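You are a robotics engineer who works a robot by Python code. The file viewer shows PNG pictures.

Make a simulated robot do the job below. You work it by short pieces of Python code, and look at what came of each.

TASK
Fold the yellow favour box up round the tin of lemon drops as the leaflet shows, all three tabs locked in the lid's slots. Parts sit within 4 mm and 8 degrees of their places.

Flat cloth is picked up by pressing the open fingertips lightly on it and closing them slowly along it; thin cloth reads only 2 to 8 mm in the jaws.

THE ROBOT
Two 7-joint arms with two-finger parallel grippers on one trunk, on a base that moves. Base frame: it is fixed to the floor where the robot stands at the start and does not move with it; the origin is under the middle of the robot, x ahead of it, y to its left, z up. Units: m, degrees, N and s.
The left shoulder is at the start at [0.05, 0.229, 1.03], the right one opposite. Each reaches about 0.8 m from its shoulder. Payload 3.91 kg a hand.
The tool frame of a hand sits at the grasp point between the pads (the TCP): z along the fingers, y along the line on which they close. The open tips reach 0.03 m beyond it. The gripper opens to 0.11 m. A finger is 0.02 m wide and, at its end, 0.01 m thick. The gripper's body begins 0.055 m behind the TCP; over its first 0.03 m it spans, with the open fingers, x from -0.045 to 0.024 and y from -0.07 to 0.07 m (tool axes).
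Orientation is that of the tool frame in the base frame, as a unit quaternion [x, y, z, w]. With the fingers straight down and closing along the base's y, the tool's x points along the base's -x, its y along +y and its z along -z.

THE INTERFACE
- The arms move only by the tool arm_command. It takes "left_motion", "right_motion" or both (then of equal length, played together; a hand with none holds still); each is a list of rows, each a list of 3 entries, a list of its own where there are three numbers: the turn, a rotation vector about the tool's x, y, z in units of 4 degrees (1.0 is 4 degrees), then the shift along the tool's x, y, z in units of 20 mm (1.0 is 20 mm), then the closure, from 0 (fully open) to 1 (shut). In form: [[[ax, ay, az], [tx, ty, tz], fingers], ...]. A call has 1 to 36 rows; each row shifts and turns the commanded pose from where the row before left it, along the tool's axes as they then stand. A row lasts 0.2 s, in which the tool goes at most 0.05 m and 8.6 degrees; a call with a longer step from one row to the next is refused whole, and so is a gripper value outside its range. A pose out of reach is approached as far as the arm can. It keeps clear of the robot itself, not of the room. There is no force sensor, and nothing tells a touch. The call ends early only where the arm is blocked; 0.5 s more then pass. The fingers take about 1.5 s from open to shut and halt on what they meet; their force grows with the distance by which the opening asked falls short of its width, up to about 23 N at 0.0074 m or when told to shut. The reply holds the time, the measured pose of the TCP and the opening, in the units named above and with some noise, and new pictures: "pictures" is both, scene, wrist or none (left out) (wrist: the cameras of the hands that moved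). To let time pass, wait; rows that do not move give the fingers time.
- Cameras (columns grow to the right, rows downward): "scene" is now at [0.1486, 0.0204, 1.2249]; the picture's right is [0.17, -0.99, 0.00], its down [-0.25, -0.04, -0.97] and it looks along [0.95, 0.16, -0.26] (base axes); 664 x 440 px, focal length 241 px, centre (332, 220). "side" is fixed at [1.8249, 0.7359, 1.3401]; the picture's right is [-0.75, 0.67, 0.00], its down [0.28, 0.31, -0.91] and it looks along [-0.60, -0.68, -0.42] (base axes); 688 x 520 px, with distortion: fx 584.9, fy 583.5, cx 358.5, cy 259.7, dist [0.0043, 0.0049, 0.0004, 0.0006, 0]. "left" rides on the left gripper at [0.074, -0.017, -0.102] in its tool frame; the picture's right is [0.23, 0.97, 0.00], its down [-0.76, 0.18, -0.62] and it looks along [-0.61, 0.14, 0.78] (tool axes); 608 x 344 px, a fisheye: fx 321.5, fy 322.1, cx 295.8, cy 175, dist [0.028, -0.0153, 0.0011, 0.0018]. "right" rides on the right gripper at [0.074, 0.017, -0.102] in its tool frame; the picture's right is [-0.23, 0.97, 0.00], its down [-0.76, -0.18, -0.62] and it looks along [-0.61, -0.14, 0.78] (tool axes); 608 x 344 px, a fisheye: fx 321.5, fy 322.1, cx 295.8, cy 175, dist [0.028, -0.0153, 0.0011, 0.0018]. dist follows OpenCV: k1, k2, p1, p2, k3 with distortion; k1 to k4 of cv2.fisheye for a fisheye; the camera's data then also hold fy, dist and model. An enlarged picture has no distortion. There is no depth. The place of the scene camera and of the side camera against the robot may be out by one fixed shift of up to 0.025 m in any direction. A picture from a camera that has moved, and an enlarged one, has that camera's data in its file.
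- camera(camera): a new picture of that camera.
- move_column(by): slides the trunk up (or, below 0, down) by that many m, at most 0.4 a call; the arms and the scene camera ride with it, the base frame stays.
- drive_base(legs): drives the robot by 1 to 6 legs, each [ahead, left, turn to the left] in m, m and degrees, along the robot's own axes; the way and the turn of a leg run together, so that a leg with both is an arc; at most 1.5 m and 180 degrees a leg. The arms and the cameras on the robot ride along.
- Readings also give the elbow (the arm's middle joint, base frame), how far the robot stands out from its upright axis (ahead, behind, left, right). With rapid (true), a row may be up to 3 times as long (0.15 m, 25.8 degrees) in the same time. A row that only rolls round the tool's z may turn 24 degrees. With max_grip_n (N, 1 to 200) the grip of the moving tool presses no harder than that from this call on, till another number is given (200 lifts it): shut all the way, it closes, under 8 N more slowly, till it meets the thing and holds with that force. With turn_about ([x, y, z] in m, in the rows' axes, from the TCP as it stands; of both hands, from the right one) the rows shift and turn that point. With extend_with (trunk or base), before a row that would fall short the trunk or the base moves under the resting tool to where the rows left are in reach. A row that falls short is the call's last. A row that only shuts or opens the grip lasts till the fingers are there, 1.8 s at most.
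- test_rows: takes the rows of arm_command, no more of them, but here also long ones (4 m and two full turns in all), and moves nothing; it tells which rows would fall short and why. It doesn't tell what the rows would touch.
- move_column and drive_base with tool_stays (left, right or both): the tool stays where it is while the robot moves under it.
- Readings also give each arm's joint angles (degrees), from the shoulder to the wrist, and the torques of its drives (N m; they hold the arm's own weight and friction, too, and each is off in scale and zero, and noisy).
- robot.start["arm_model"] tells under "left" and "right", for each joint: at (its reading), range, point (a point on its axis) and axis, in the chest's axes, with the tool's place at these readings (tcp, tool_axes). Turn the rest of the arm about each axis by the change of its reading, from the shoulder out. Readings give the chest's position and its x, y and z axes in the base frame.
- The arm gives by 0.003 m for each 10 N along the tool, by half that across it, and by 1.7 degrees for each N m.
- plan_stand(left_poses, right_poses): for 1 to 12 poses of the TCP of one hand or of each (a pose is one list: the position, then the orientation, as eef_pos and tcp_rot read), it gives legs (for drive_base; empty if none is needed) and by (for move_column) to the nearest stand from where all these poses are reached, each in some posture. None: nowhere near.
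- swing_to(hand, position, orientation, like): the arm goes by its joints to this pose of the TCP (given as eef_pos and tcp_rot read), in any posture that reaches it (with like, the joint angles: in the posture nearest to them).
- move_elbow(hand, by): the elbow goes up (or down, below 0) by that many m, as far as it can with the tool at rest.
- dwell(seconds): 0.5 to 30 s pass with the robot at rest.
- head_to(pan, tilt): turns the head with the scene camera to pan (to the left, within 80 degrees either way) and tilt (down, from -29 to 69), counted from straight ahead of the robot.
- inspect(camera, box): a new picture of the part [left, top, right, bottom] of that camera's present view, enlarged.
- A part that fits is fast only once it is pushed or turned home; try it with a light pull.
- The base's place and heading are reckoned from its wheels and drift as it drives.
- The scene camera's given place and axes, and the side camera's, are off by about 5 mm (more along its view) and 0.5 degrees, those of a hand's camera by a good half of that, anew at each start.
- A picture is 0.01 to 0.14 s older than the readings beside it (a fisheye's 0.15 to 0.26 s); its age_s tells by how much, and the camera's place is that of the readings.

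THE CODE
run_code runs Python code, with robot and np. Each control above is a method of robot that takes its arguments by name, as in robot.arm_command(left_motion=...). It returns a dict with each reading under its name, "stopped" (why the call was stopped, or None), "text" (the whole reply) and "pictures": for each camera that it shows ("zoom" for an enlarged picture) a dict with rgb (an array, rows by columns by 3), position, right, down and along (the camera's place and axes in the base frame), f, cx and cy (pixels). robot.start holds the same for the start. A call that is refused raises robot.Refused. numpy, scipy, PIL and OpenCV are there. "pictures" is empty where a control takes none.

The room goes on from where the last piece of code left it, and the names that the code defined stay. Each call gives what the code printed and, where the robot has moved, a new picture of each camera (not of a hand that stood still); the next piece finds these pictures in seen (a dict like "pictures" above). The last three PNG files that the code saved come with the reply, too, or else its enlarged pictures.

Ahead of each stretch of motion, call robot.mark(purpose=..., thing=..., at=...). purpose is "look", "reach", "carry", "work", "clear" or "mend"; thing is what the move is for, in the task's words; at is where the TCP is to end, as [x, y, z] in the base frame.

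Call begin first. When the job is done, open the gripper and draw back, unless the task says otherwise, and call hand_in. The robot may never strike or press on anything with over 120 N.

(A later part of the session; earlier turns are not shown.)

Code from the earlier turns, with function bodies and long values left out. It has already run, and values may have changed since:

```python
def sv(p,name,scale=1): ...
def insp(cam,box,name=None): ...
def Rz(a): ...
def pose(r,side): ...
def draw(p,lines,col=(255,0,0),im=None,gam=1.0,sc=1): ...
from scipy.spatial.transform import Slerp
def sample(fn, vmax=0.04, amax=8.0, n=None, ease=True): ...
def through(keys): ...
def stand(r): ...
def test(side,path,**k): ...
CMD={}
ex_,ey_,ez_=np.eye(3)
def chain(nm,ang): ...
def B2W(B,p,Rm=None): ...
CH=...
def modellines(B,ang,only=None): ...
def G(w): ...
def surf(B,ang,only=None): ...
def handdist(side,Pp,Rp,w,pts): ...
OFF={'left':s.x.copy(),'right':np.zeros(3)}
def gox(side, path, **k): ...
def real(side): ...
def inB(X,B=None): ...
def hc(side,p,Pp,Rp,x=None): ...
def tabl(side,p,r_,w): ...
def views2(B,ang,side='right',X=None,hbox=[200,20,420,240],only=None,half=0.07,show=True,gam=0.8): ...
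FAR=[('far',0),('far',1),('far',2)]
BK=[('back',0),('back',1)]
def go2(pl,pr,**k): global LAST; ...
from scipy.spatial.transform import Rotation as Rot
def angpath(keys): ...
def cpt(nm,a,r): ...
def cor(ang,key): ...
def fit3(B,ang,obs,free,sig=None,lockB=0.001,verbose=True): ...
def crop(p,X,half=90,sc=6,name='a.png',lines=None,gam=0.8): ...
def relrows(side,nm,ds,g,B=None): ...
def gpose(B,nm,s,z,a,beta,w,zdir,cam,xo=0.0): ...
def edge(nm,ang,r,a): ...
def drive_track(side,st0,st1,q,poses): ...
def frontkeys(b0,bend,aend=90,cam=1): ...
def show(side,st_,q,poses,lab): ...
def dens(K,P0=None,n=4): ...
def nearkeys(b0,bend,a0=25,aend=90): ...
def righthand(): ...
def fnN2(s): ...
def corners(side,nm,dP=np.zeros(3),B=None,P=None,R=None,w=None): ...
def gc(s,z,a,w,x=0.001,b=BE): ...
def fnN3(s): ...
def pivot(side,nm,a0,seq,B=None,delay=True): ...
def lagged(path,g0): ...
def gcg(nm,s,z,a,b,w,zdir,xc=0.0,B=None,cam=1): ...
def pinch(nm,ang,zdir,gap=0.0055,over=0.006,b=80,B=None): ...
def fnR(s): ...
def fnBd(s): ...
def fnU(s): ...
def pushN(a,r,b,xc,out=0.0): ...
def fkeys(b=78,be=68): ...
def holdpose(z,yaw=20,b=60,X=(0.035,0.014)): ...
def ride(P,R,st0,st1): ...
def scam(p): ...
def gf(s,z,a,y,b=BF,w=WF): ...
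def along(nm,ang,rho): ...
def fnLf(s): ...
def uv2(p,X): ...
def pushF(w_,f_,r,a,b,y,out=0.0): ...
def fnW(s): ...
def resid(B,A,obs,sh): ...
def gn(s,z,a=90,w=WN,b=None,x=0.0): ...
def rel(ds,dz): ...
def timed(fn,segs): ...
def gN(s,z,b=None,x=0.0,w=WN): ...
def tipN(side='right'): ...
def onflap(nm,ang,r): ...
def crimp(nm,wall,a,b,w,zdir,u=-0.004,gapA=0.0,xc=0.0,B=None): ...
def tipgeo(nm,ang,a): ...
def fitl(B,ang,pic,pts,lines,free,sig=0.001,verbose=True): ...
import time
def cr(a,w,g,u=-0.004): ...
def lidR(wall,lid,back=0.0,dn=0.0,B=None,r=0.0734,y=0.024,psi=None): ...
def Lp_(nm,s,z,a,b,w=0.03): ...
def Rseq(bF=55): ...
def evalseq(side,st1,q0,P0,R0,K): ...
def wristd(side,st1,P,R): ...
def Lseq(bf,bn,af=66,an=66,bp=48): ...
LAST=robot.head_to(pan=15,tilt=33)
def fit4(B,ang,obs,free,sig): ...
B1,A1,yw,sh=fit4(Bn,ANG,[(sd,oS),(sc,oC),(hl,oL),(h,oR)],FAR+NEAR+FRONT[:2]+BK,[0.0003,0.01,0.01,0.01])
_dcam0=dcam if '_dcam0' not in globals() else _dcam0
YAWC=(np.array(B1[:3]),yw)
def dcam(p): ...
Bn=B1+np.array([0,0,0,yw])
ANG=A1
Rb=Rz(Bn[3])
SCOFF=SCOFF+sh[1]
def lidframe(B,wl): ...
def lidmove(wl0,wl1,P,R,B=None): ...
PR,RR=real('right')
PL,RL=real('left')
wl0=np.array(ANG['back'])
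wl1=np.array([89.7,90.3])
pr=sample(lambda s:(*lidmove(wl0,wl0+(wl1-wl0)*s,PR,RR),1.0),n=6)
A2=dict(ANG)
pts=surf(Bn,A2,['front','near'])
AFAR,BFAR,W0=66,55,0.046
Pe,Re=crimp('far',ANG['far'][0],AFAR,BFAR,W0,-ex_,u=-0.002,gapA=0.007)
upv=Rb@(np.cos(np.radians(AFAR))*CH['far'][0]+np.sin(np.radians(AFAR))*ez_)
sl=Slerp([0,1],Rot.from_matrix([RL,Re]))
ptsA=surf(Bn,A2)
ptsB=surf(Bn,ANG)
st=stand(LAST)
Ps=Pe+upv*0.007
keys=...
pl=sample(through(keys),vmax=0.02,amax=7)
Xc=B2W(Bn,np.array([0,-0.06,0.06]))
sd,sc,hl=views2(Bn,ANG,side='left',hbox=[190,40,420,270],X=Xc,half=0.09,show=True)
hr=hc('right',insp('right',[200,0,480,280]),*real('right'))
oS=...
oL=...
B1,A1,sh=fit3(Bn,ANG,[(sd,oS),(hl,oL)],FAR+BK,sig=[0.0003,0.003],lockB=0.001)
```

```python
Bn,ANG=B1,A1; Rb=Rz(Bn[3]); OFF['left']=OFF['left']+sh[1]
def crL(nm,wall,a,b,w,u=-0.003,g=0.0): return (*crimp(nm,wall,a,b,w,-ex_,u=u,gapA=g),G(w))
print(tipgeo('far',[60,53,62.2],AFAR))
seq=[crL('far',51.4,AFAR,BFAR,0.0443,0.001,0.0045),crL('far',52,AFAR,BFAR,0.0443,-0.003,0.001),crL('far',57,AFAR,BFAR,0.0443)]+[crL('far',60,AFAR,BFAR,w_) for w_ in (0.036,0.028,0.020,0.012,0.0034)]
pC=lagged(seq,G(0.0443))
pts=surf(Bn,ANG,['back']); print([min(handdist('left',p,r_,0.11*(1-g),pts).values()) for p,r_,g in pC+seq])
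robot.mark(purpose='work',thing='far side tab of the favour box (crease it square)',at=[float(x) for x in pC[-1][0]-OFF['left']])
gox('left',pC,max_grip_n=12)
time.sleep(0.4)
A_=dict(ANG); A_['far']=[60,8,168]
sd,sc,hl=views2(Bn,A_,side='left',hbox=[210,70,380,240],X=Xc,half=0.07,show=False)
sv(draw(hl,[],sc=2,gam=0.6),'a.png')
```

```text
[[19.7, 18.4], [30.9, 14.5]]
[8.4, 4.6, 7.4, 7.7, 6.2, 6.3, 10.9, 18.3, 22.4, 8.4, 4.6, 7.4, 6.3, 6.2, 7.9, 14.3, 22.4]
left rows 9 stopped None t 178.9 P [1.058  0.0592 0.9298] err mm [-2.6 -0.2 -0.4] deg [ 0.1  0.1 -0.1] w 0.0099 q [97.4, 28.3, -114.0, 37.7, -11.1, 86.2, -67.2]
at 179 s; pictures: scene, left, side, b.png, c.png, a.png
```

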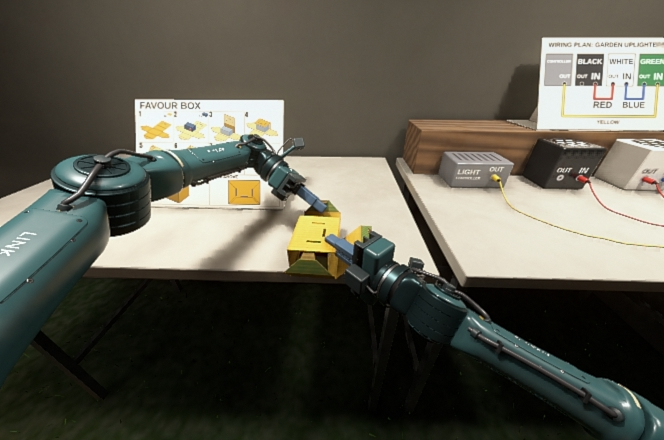

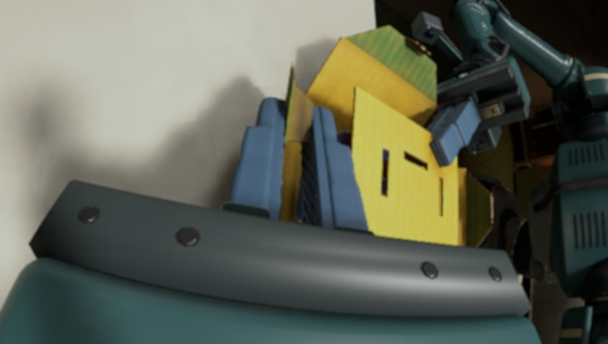

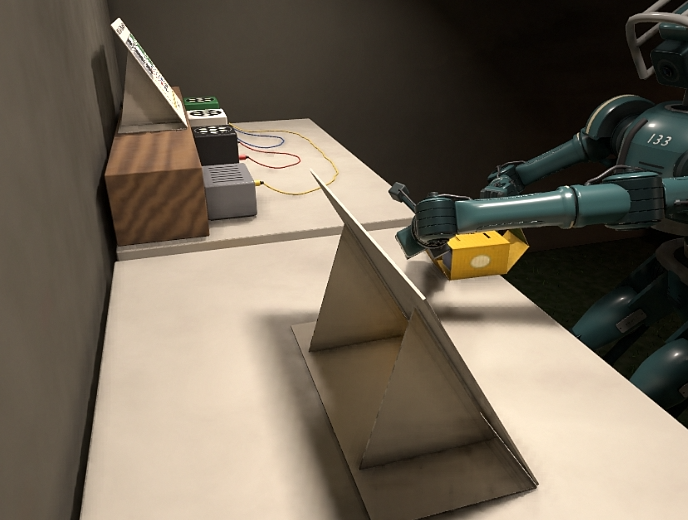

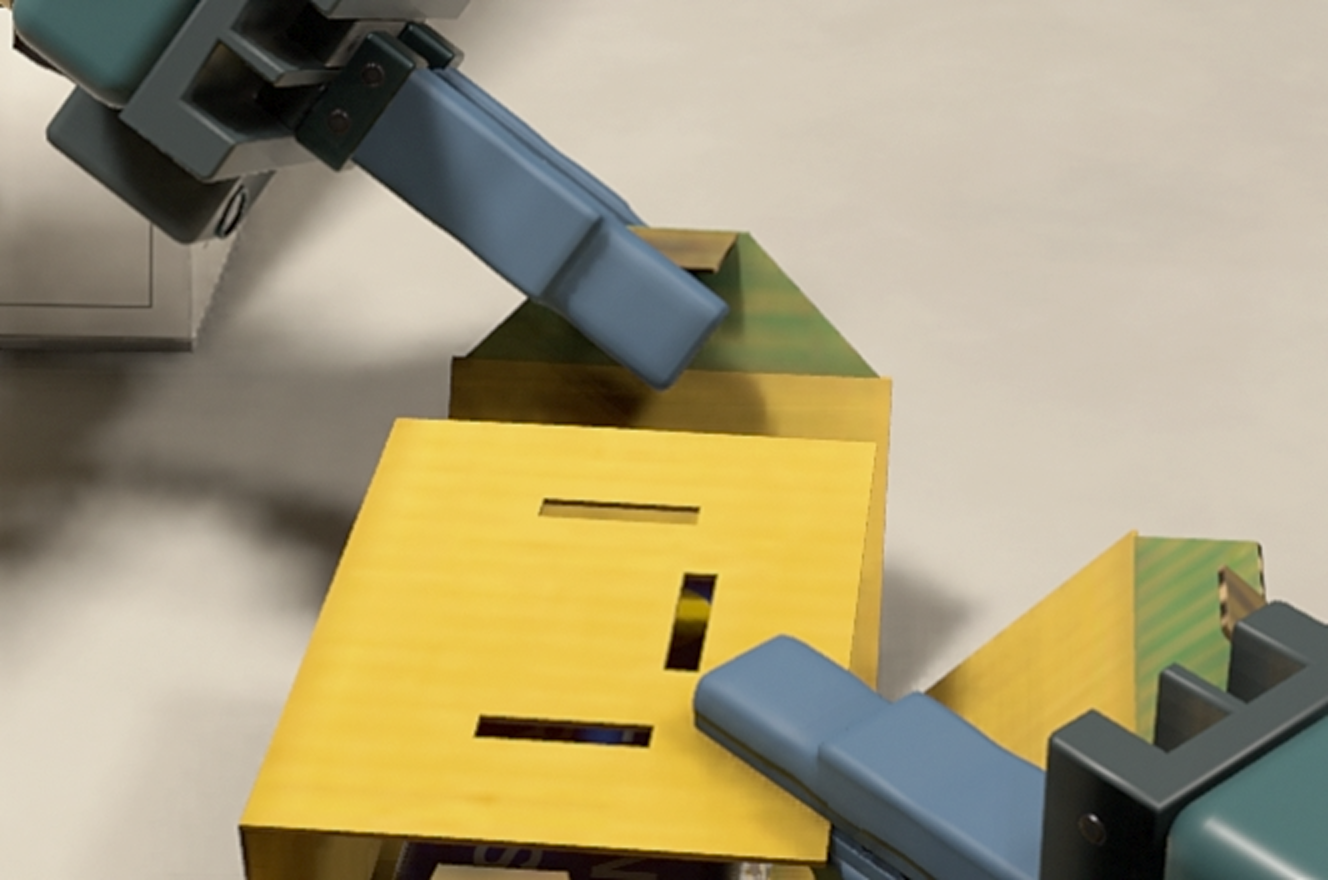

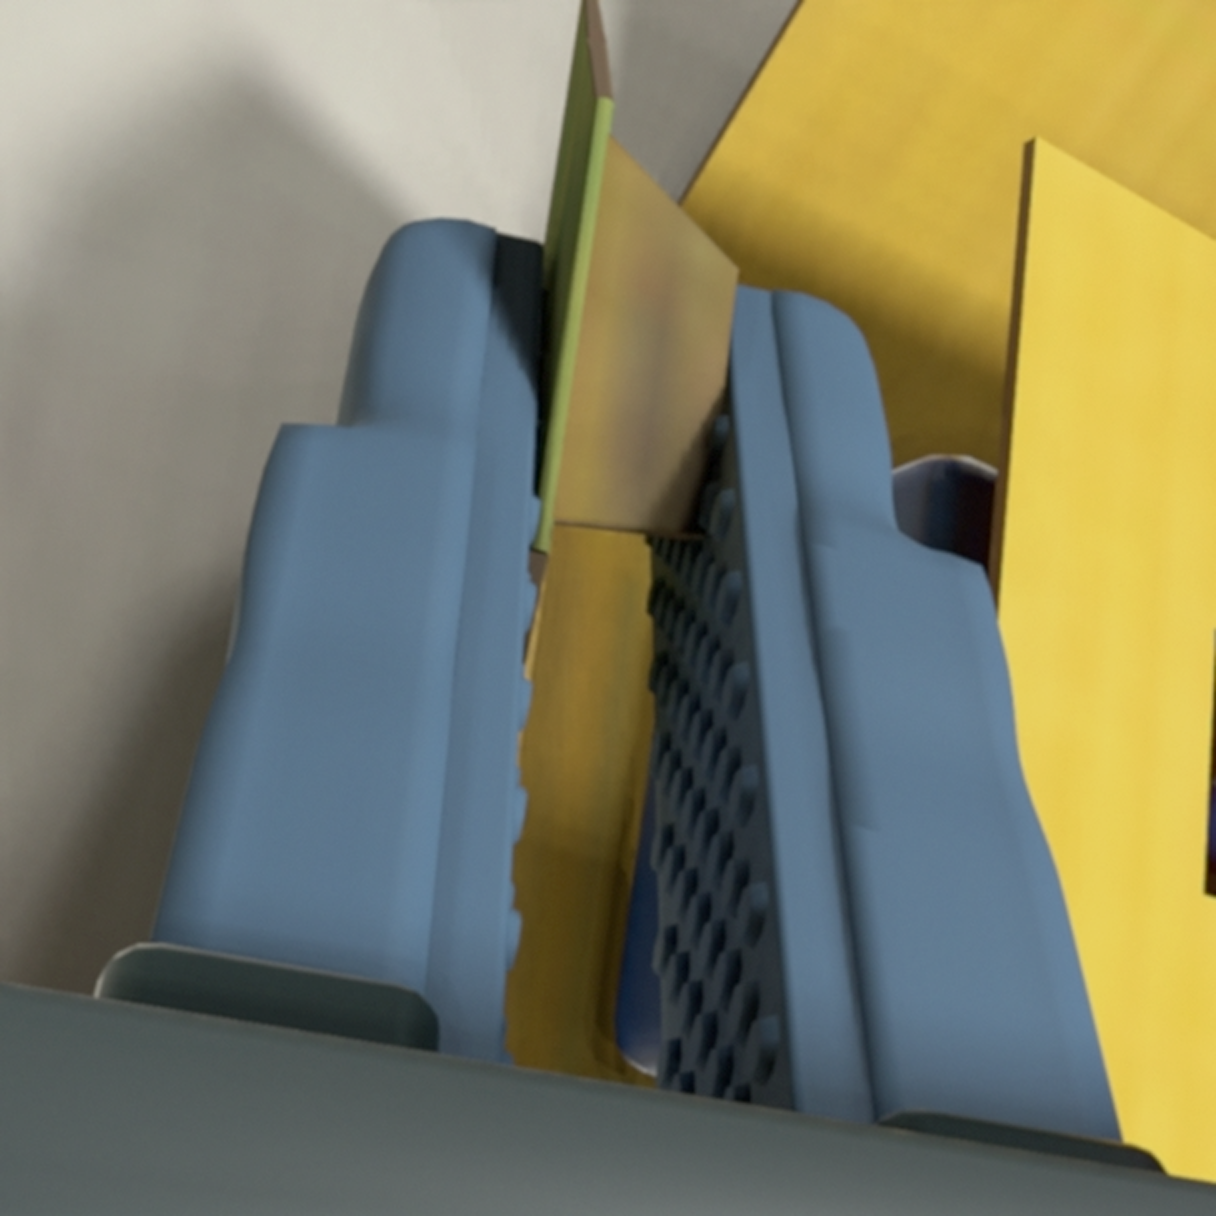

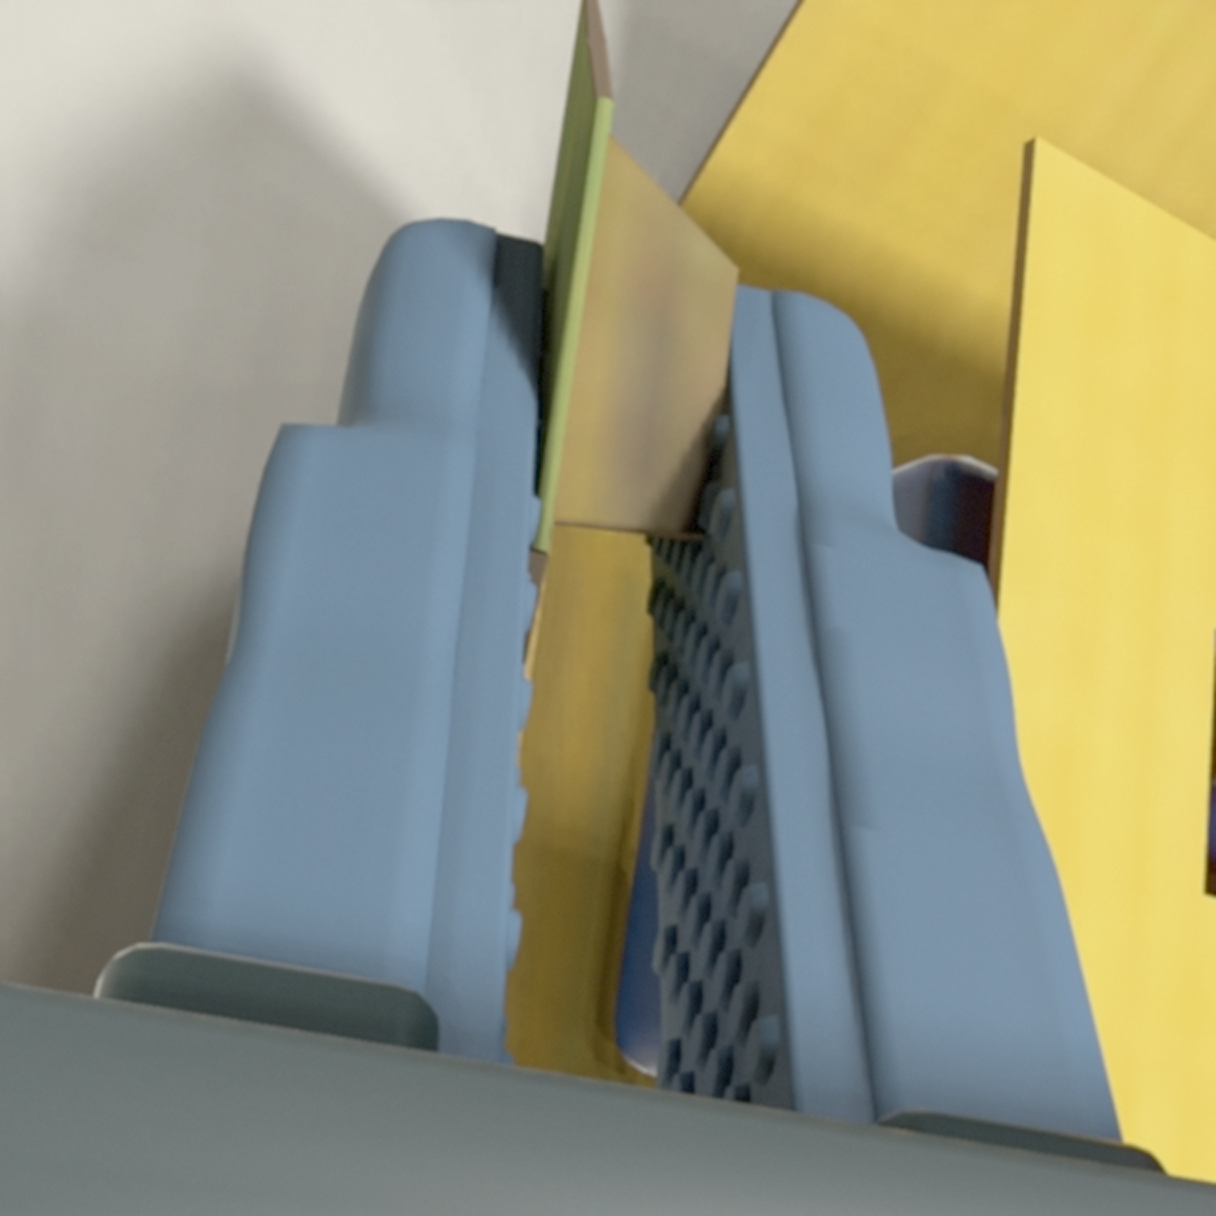

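```python
p0,r0=real('left'); upv=Rb@(np.cos(np.radians(AFAR))*CH['far'][0]+np.sin(np.radians(AFAR))*ez_); yAv=Rb@(np.sin(np.radians(AFAR))*CH['far'][0]-np.cos(np.radians(AFAR))*ez_)
pC=[(p0-upv*d_+yAv*e_,r0,G(0.0034)) for d_,e_ in ((0.0005,0),(0.0025,0.0003),(0.0045,0.001),(0.006,0.002))]
gox('left',pC,max_grip_n=3)
time.sleep(0.5)
sd,sc,hl=views2(Bn,A_,side='left',hbox=[210,70,380,240],X=Xc,half=0.07,show=False)
print(LAST['left_joint torques'])
```

```text
left rows 4 stopped None t 180.4 P [1.0584 0.0605 0.9234] err mm [ 0.9  1.  -0.1] deg [0.  0.1 0.1] w 0.0035 q [96.9, 28.7, -113.9, 38.3, -11.3, 85.6, -67.5]
[15.67, -2.26, 4.05, -2.03, 0.78, 0.0, -0.1]
at 180 s; pictures: scene, left, side, a.png, b.png, c.png
```

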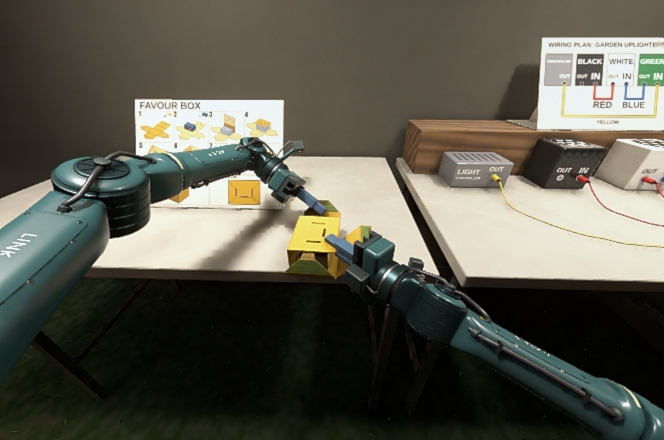

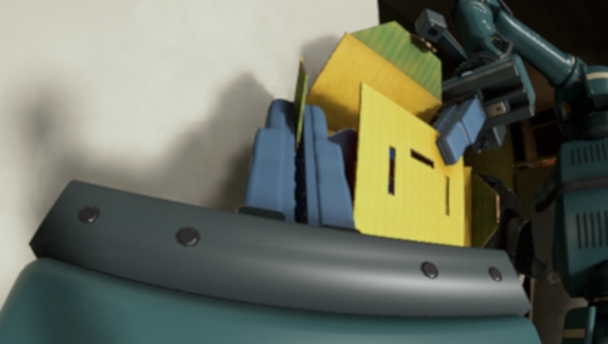

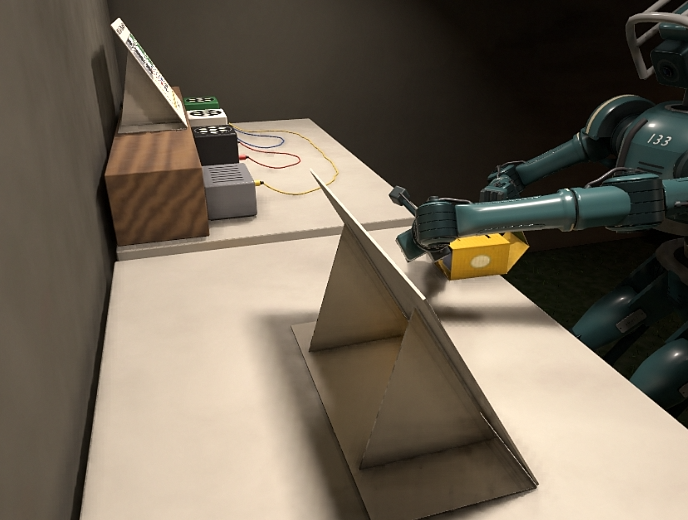

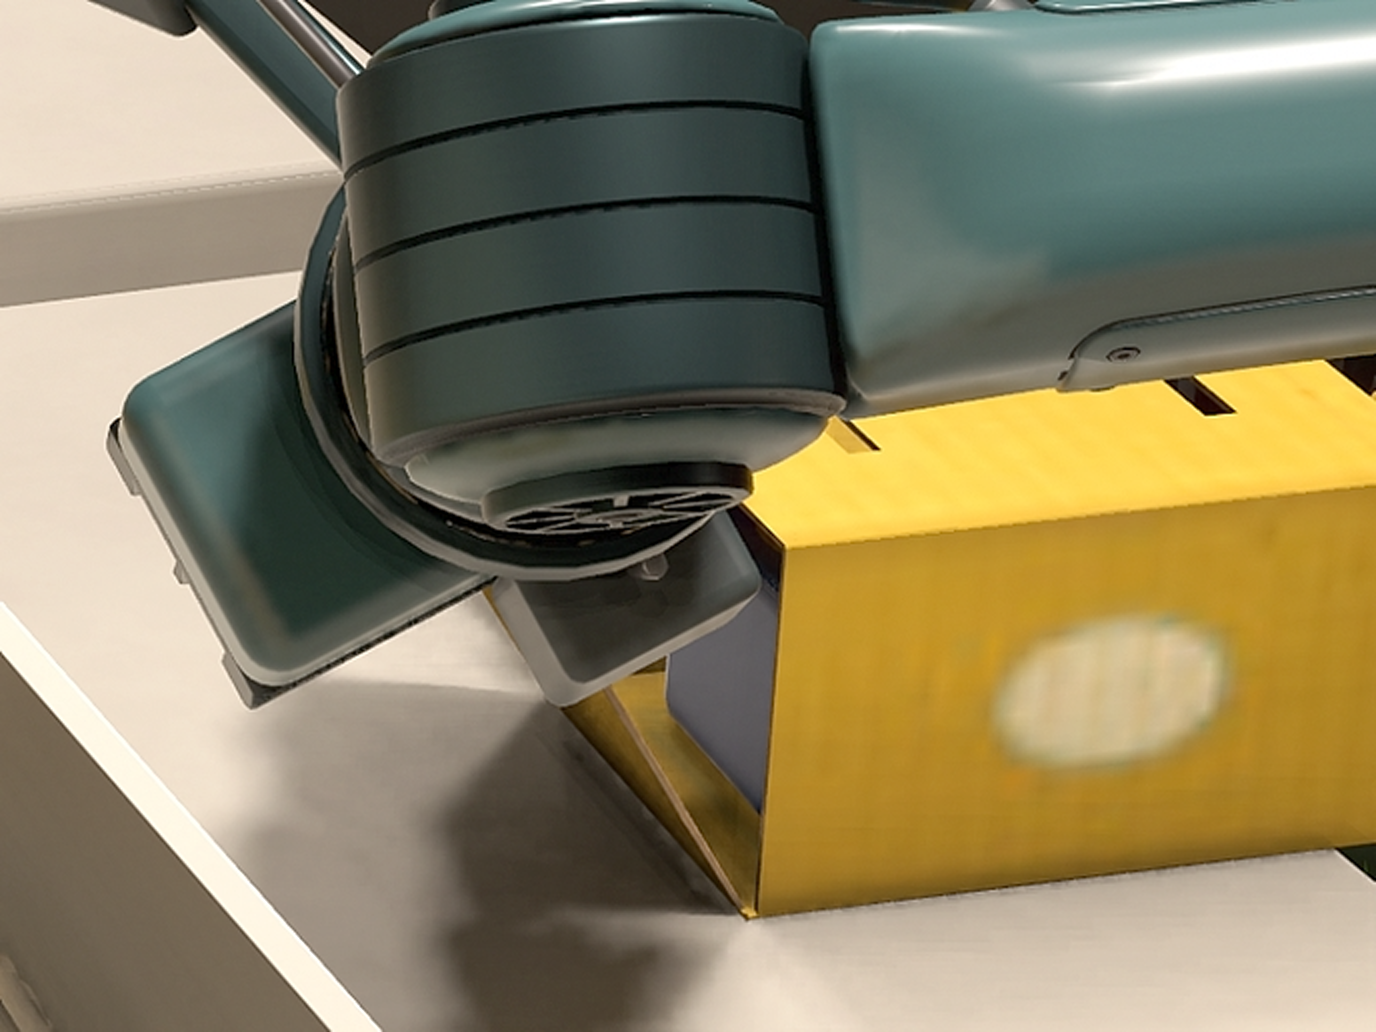

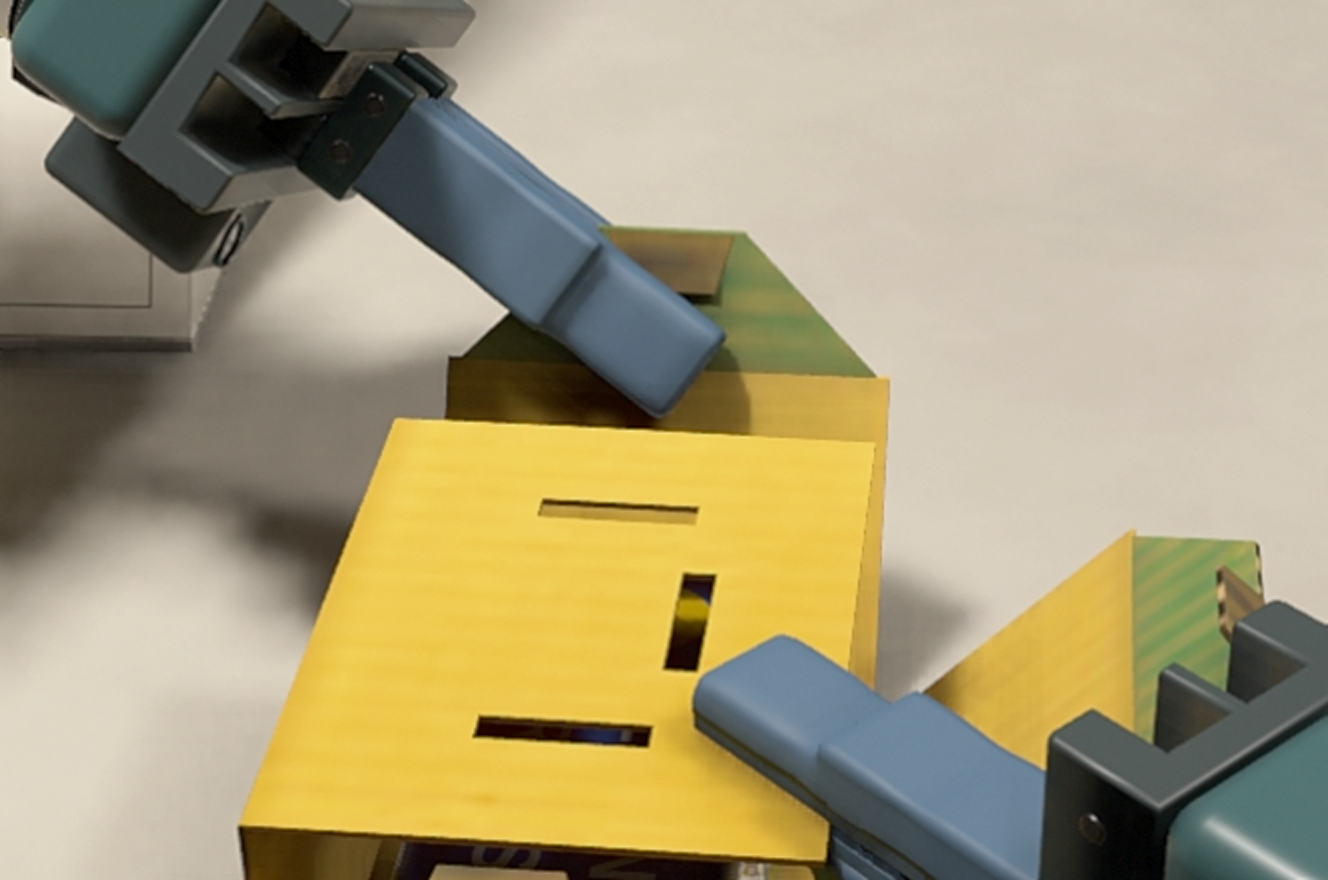

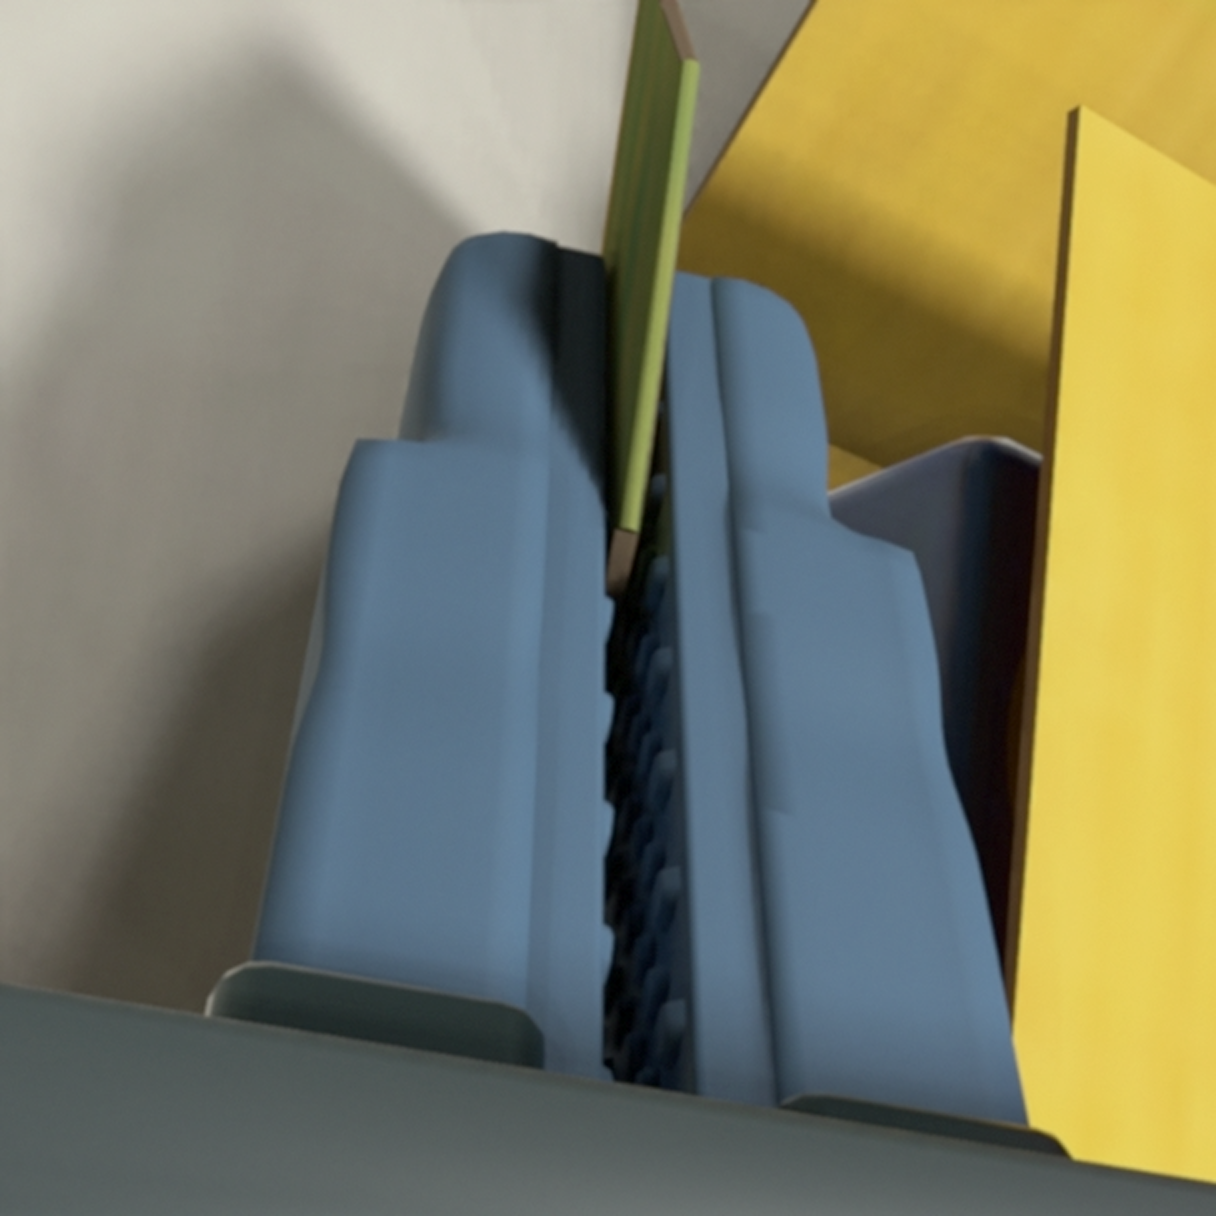

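```python
WP=0.028; RP=0.019
def pushpose(nm,wall,flap,a,b,zdir,w=WP,r=None,tab=88):
    s,z=edge(nm,[wall,flap,tab],RP if r is None else r,a); return gcg(nm,s,z,a,b,w,zdir,0.0)
ap=angpath([(0,58,4,66),(0.2,75,6,74),(0.4,89.5,9,86),(0.55,90.6,22,90),(0.8,90.6,44,90),(1,90.4,59,90)])
pP=sample(lambda s:(*pushpose('far',*ap(s),BFAR,-ex_),G(WP)),vmax=0.008,amax=6)
p0,r0=real('left'); Ps,Rs=pushpose('far',58,4,66,BFAR,-ex_)
pO=[(p0-yAv*0.003+upv*0.001,r0,G(0.016)),(p0-yAv*0.008+upv*0.008,r0,G(WP)),(0.5*(Ps+p0-yAv*0.011+upv*0.012),r0,G(WP)),(Ps,Rs,G(WP))]
print([inB(p)[0].tolist() for p,r_,g in [(p0,0,0)]+pO+pP])
pts=surf(Bn,ANG,['back']); rh=righthand(); print([(min(handdist('left',p,r_,0.11*(1-g),pts).values()),min(handdist('left',p,r_,0.11*(1-g),rh).values())) for p,r_,g in pO+pP])
Q=show('left',stand(LAST),LAST['left_joint angles'],[(p-OFF['left'],r_) for p,r_,g in pO+pP],'L')
robot.mark(purpose='work',thing='far side wall and flap of the favour box',at=[float(x) for x in pP[-1][0]-OFF['left']])
gox('left',pO+pP,max_grip_n=12)
ANG['far']=[90.6,59,88]
Xc=B2W(Bn,np.array([0,-0.038,0.07]))
sd,sc,hl=views2(Bn,ANG,side='left',hbox=[210,70,380,240],X=Xc,half=0.05,show=False)
```

```text
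[[18.8, -100.3, 72.3], [18.8, -98.0, 74.4], [18.8, -96.3, 82.9], [18.8, -99.7, 94.9], [18.8, -104.2, 102.1], [18.8, -100.7, 103.9], [18.8, -93.4, 107.0], [18.8, -85.9, 109.5], [18.8, -78.2, 111.4], [18.8, -70.4, 112.6], [18.8, -62.5, 113.2], [18.8, -54.6, 113.2], [18.8, -46.7, 112.5], [18.8, -39.1, 110.4], [18.8, -32.5, 106.1], [18.8, -30.2, 102.9]]
[(12.6, 94.2), (7.3, 87.6), (19.5, 90.9), (27.8, 95.9), (27.7, 93.1), (27.2, 87.4), (26.7, 81.7), (27.2, 75.9), (27.5, 70.1), (24.9, 64.5), (22.9, 58.9), (22.1, 53.3), (21.0, 47.5), (16.7, 41.5), (13.5, 38.7)]
L margin [58, 50, 31, 34, 140, 27, 100] min|j6| 53.0 maxstep 6.0 fore 129.0 end [111, 51, -116, 85, -24, 53, -72]
left rows 15 stopped None t 183.8 P [0.9962 0.0935 0.9547] err mm [0.1 0.8 0.7] deg [-0.5 -0.1 -0.1] w 0.0283 q [113.6, 50.4, -119.4, 85.4, -21.2, 52.6, -73.9]
at 184 s; pictures: scene, left, side, a.png, b.png, c.png
```

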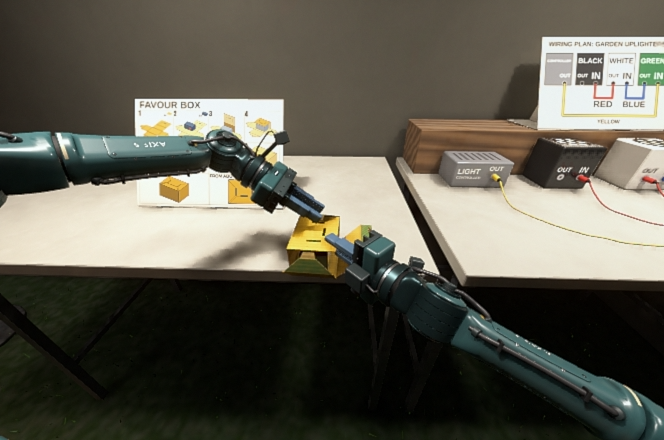

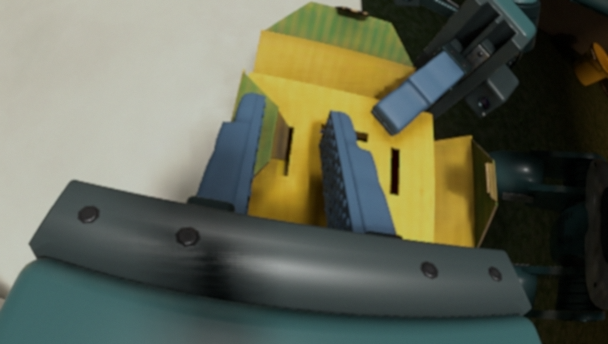

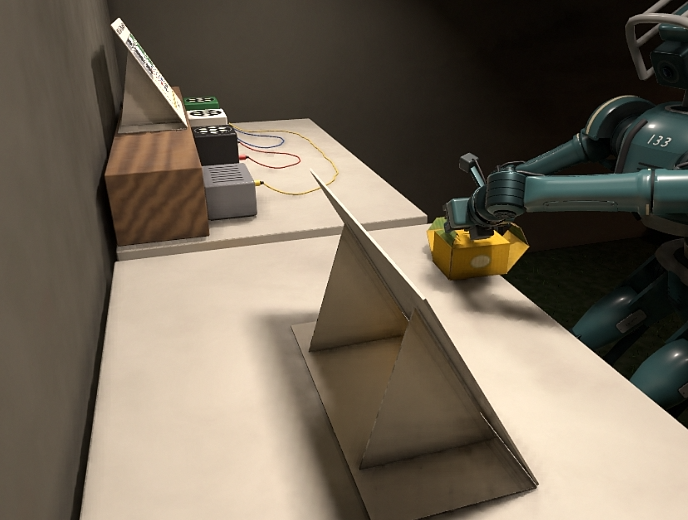

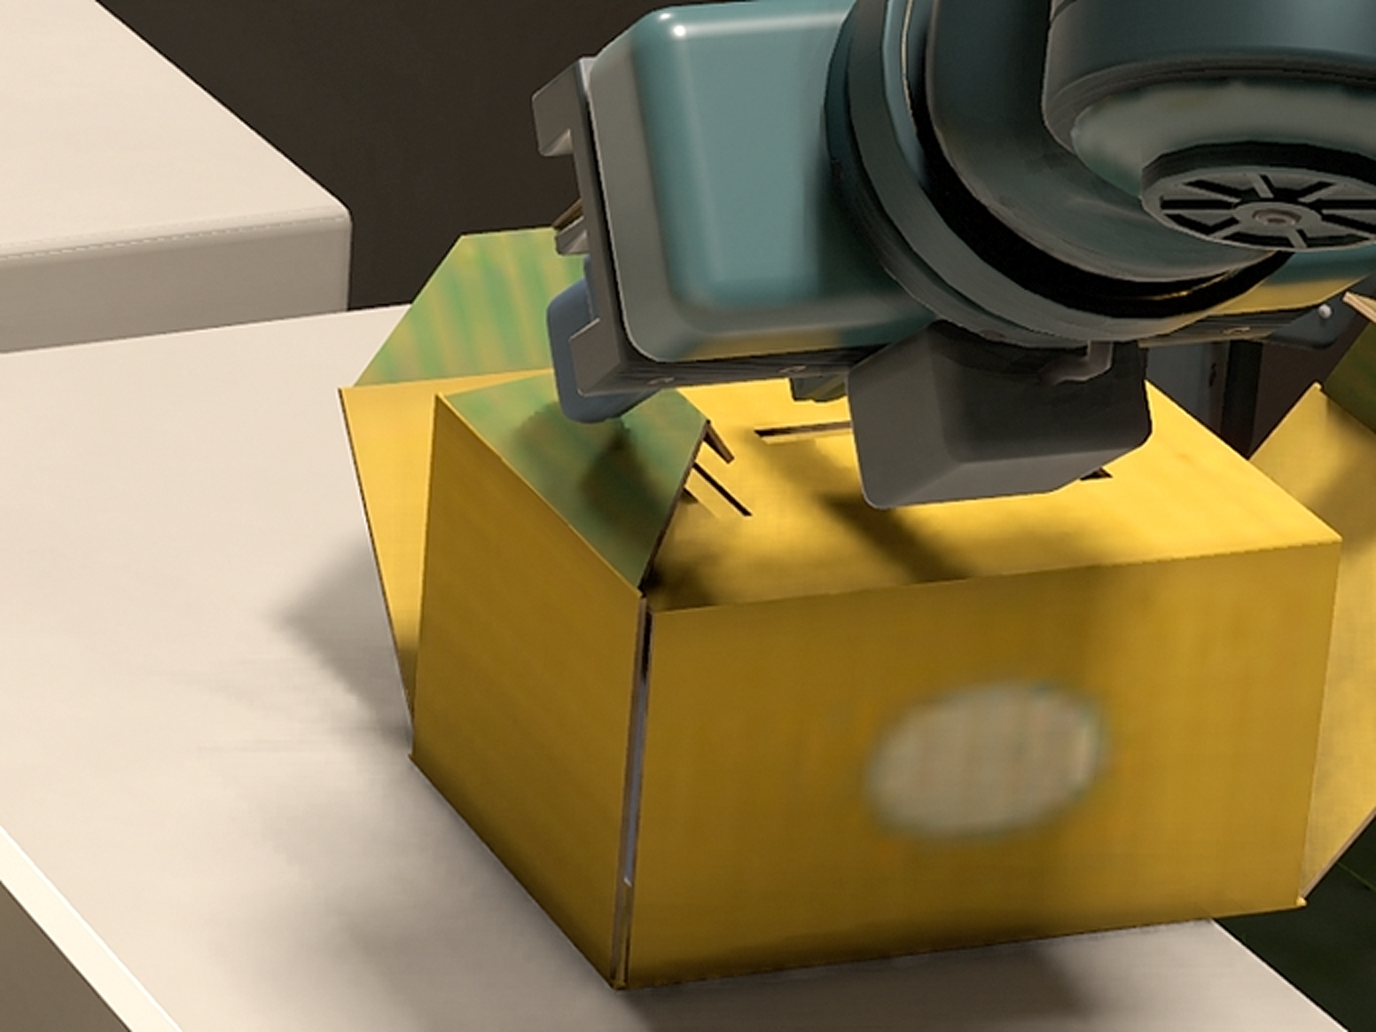

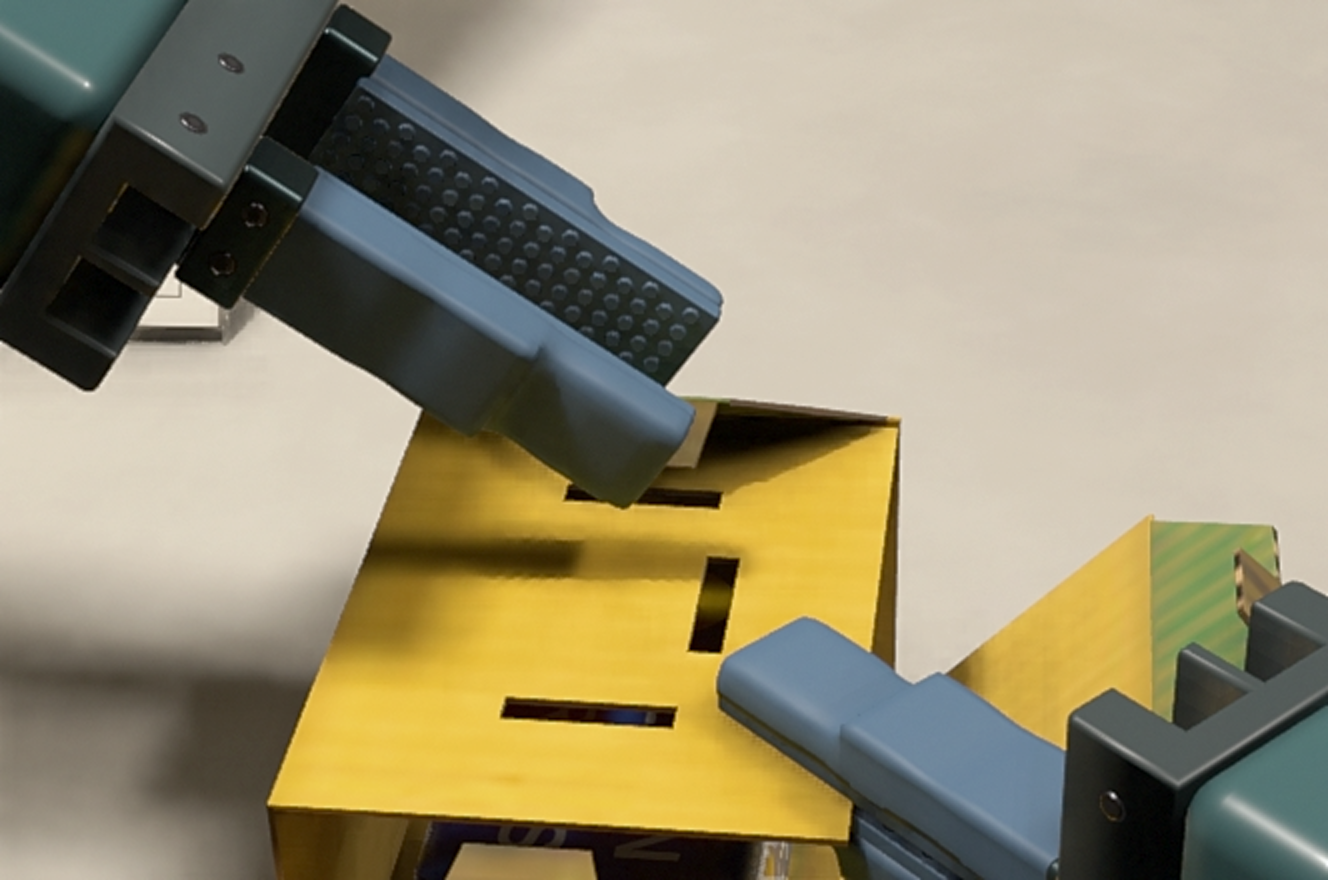

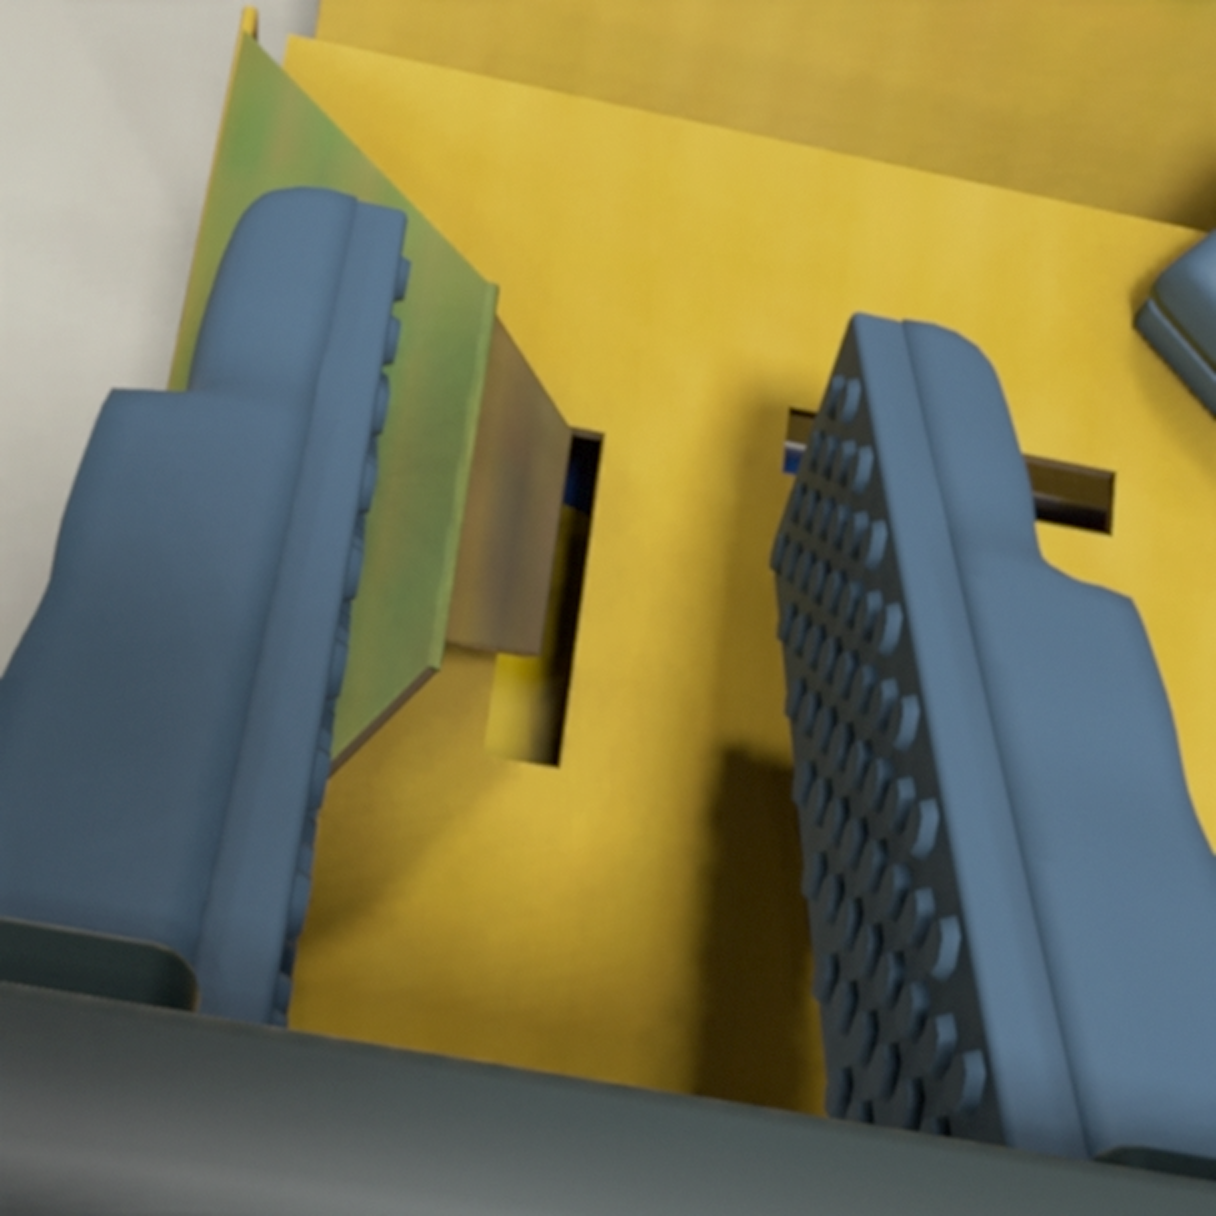

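```python
oS={('base',1):(618,988),('base',0):(1303,904),('base',2):(411,757),('back1',3,'o'):(653,613),('back1',0,'o'):(1340,541),('far0',1,'m'):(643,594),('far0',2,'m'):(439,395),('far1',1,'m'):(708,422),('far2',1,'o'):(734,459),('sf',0):(751,515),('sF',1):(754,432),('front0',1,'m'):(340,389)}
oL={('far0',2,'m'):(250,8),('far1',2,'m'):(492,285),('far1',1,'m'):(436,668),('far2',2,'o'):(571,427),('far2',1,'o'):(541,653),('back1',2,'o'):(289,35),('sf',0):(559,767),('sf',1):(605,433),('sf',3):(485,751),('sF',1):(790,407),('sF',2):(1116,472),('sF',3):(1112,534)}
oC={('far2',2,'o'):(696,468),('far0',2,'m'):(900,419),('sf',1):(719,508),('sf',2):(722,492),('sf',0):(563,500),('back1',0,'o'):(268,805),('back1',1,'o'):(849,840),('sn',0):(505,698),('sn',2):(673,727)}
B1,A1,sh=fit3(Bn,ANG,[(sd,oS),(hl,oL),(sc,oC)],FAR+BK,sig=[0.0003,0.003,0.002],lockB=0.001)
print(np.array(chain('far',A1['far'])[0])*1000, corners('left','far',sh[1],B1))
```

```text
B [ 0.9583  0.0894  0.8492 63.0977] {'back': [89.6, 90.5], 'front': [46.2, -3.4, 87.0], 'near': [51.7, 50.3, 56.0], 'far': [89.3, 54.9, 88.6]} maxres 4.1 shift(box) [[-0.0, 0.0, 0.1], [-0.2, -2.0, 1.2], [0.9, 0.4, 0.7]]
[[ -0.     -60.7     -0.6   ]
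 [  0.     -61.5792  67.2943]
 [  0.     -39.7042  83.121 ]
 [  0.     -32.5588  73.7305]] [array([  0.1, -46.4,  79.6]), array([  0.4, -18.1,  79.4])]
at 184 s; pictures: none, as the robot has not moved
```

```python
Bn,ANG=B1,A1; Rb=Rz(Bn[3]); OFF['left']=OFF['left']+sh[1]
def arcrows(side,nm,a0,keys,r,g):
    c0=np.array(onflap(nm,a0,r)); return relrows(side,nm,[tuple((np.array(onflap(nm,[w_,f_,88],r))-c0)*1000+[0,dz]) for w_,f_,dz in keys],g)
pG=arcrows('left','far',ANG['far'],[(89.4,60,0),(89.5,67,0),(89.6,75,0),(89.9,83,0),(90.1,89,0),(90.2,92.5,-0.5),(90.2,92.5,-1.6),(90.2,92.5,-1.6)],0.0195,G(WP))
t0=(LAST['left_joint torques'],LAST['right_joint torques'],real('right')[0])
robot.mark(purpose='work',thing='far side tab of the favour box (press it home in its slot)',at=[float(x) for x in pG[-1][0]-OFF['left']])
gox('left',pG)
print(t0[:2],LAST['left_joint torques'],LAST['right_joint torques'],((real('right')[0]-t0[2])*1000).round(1),corners('left','far'))
ANG['far']=[90.2,91,88.6]
sd,sc,hl=views2(Bn,ANG,side='left',hbox=[210,70,380,240],X=Xc,half=0.05,show=False)
```

```text
left rows 8 stopped None t 185.5 P [0.9921 0.0943 0.943 ] err mm [ 0.5 -1.6  2.1] deg [-0.2 -0.3 -0.1] w 0.0283 q [112.4, 51.3, -119.3, 87.0, -21.7, 51.0, -74.8]
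([12.79, -3.29, 6.27, -1.69, 0.5, -0.13, -0.1], [8.53, -0.7, 7.45, 3.67, -0.48, 0.52, -0.09]) [9.08, -2.88, 3.98, -0.87, -0.04, 0.06, -0.08] [9.06, -0.59, 7.2, 4.37, -0.43, 0.58, -0.08] [ 0.   0.1 -0.1] [array([ -1. , -42.5,  68. ]), array([ -0.8, -14.2,  67.7])]
at 186 s; pictures: scene, left, side, a.png, b.png, c.png
```

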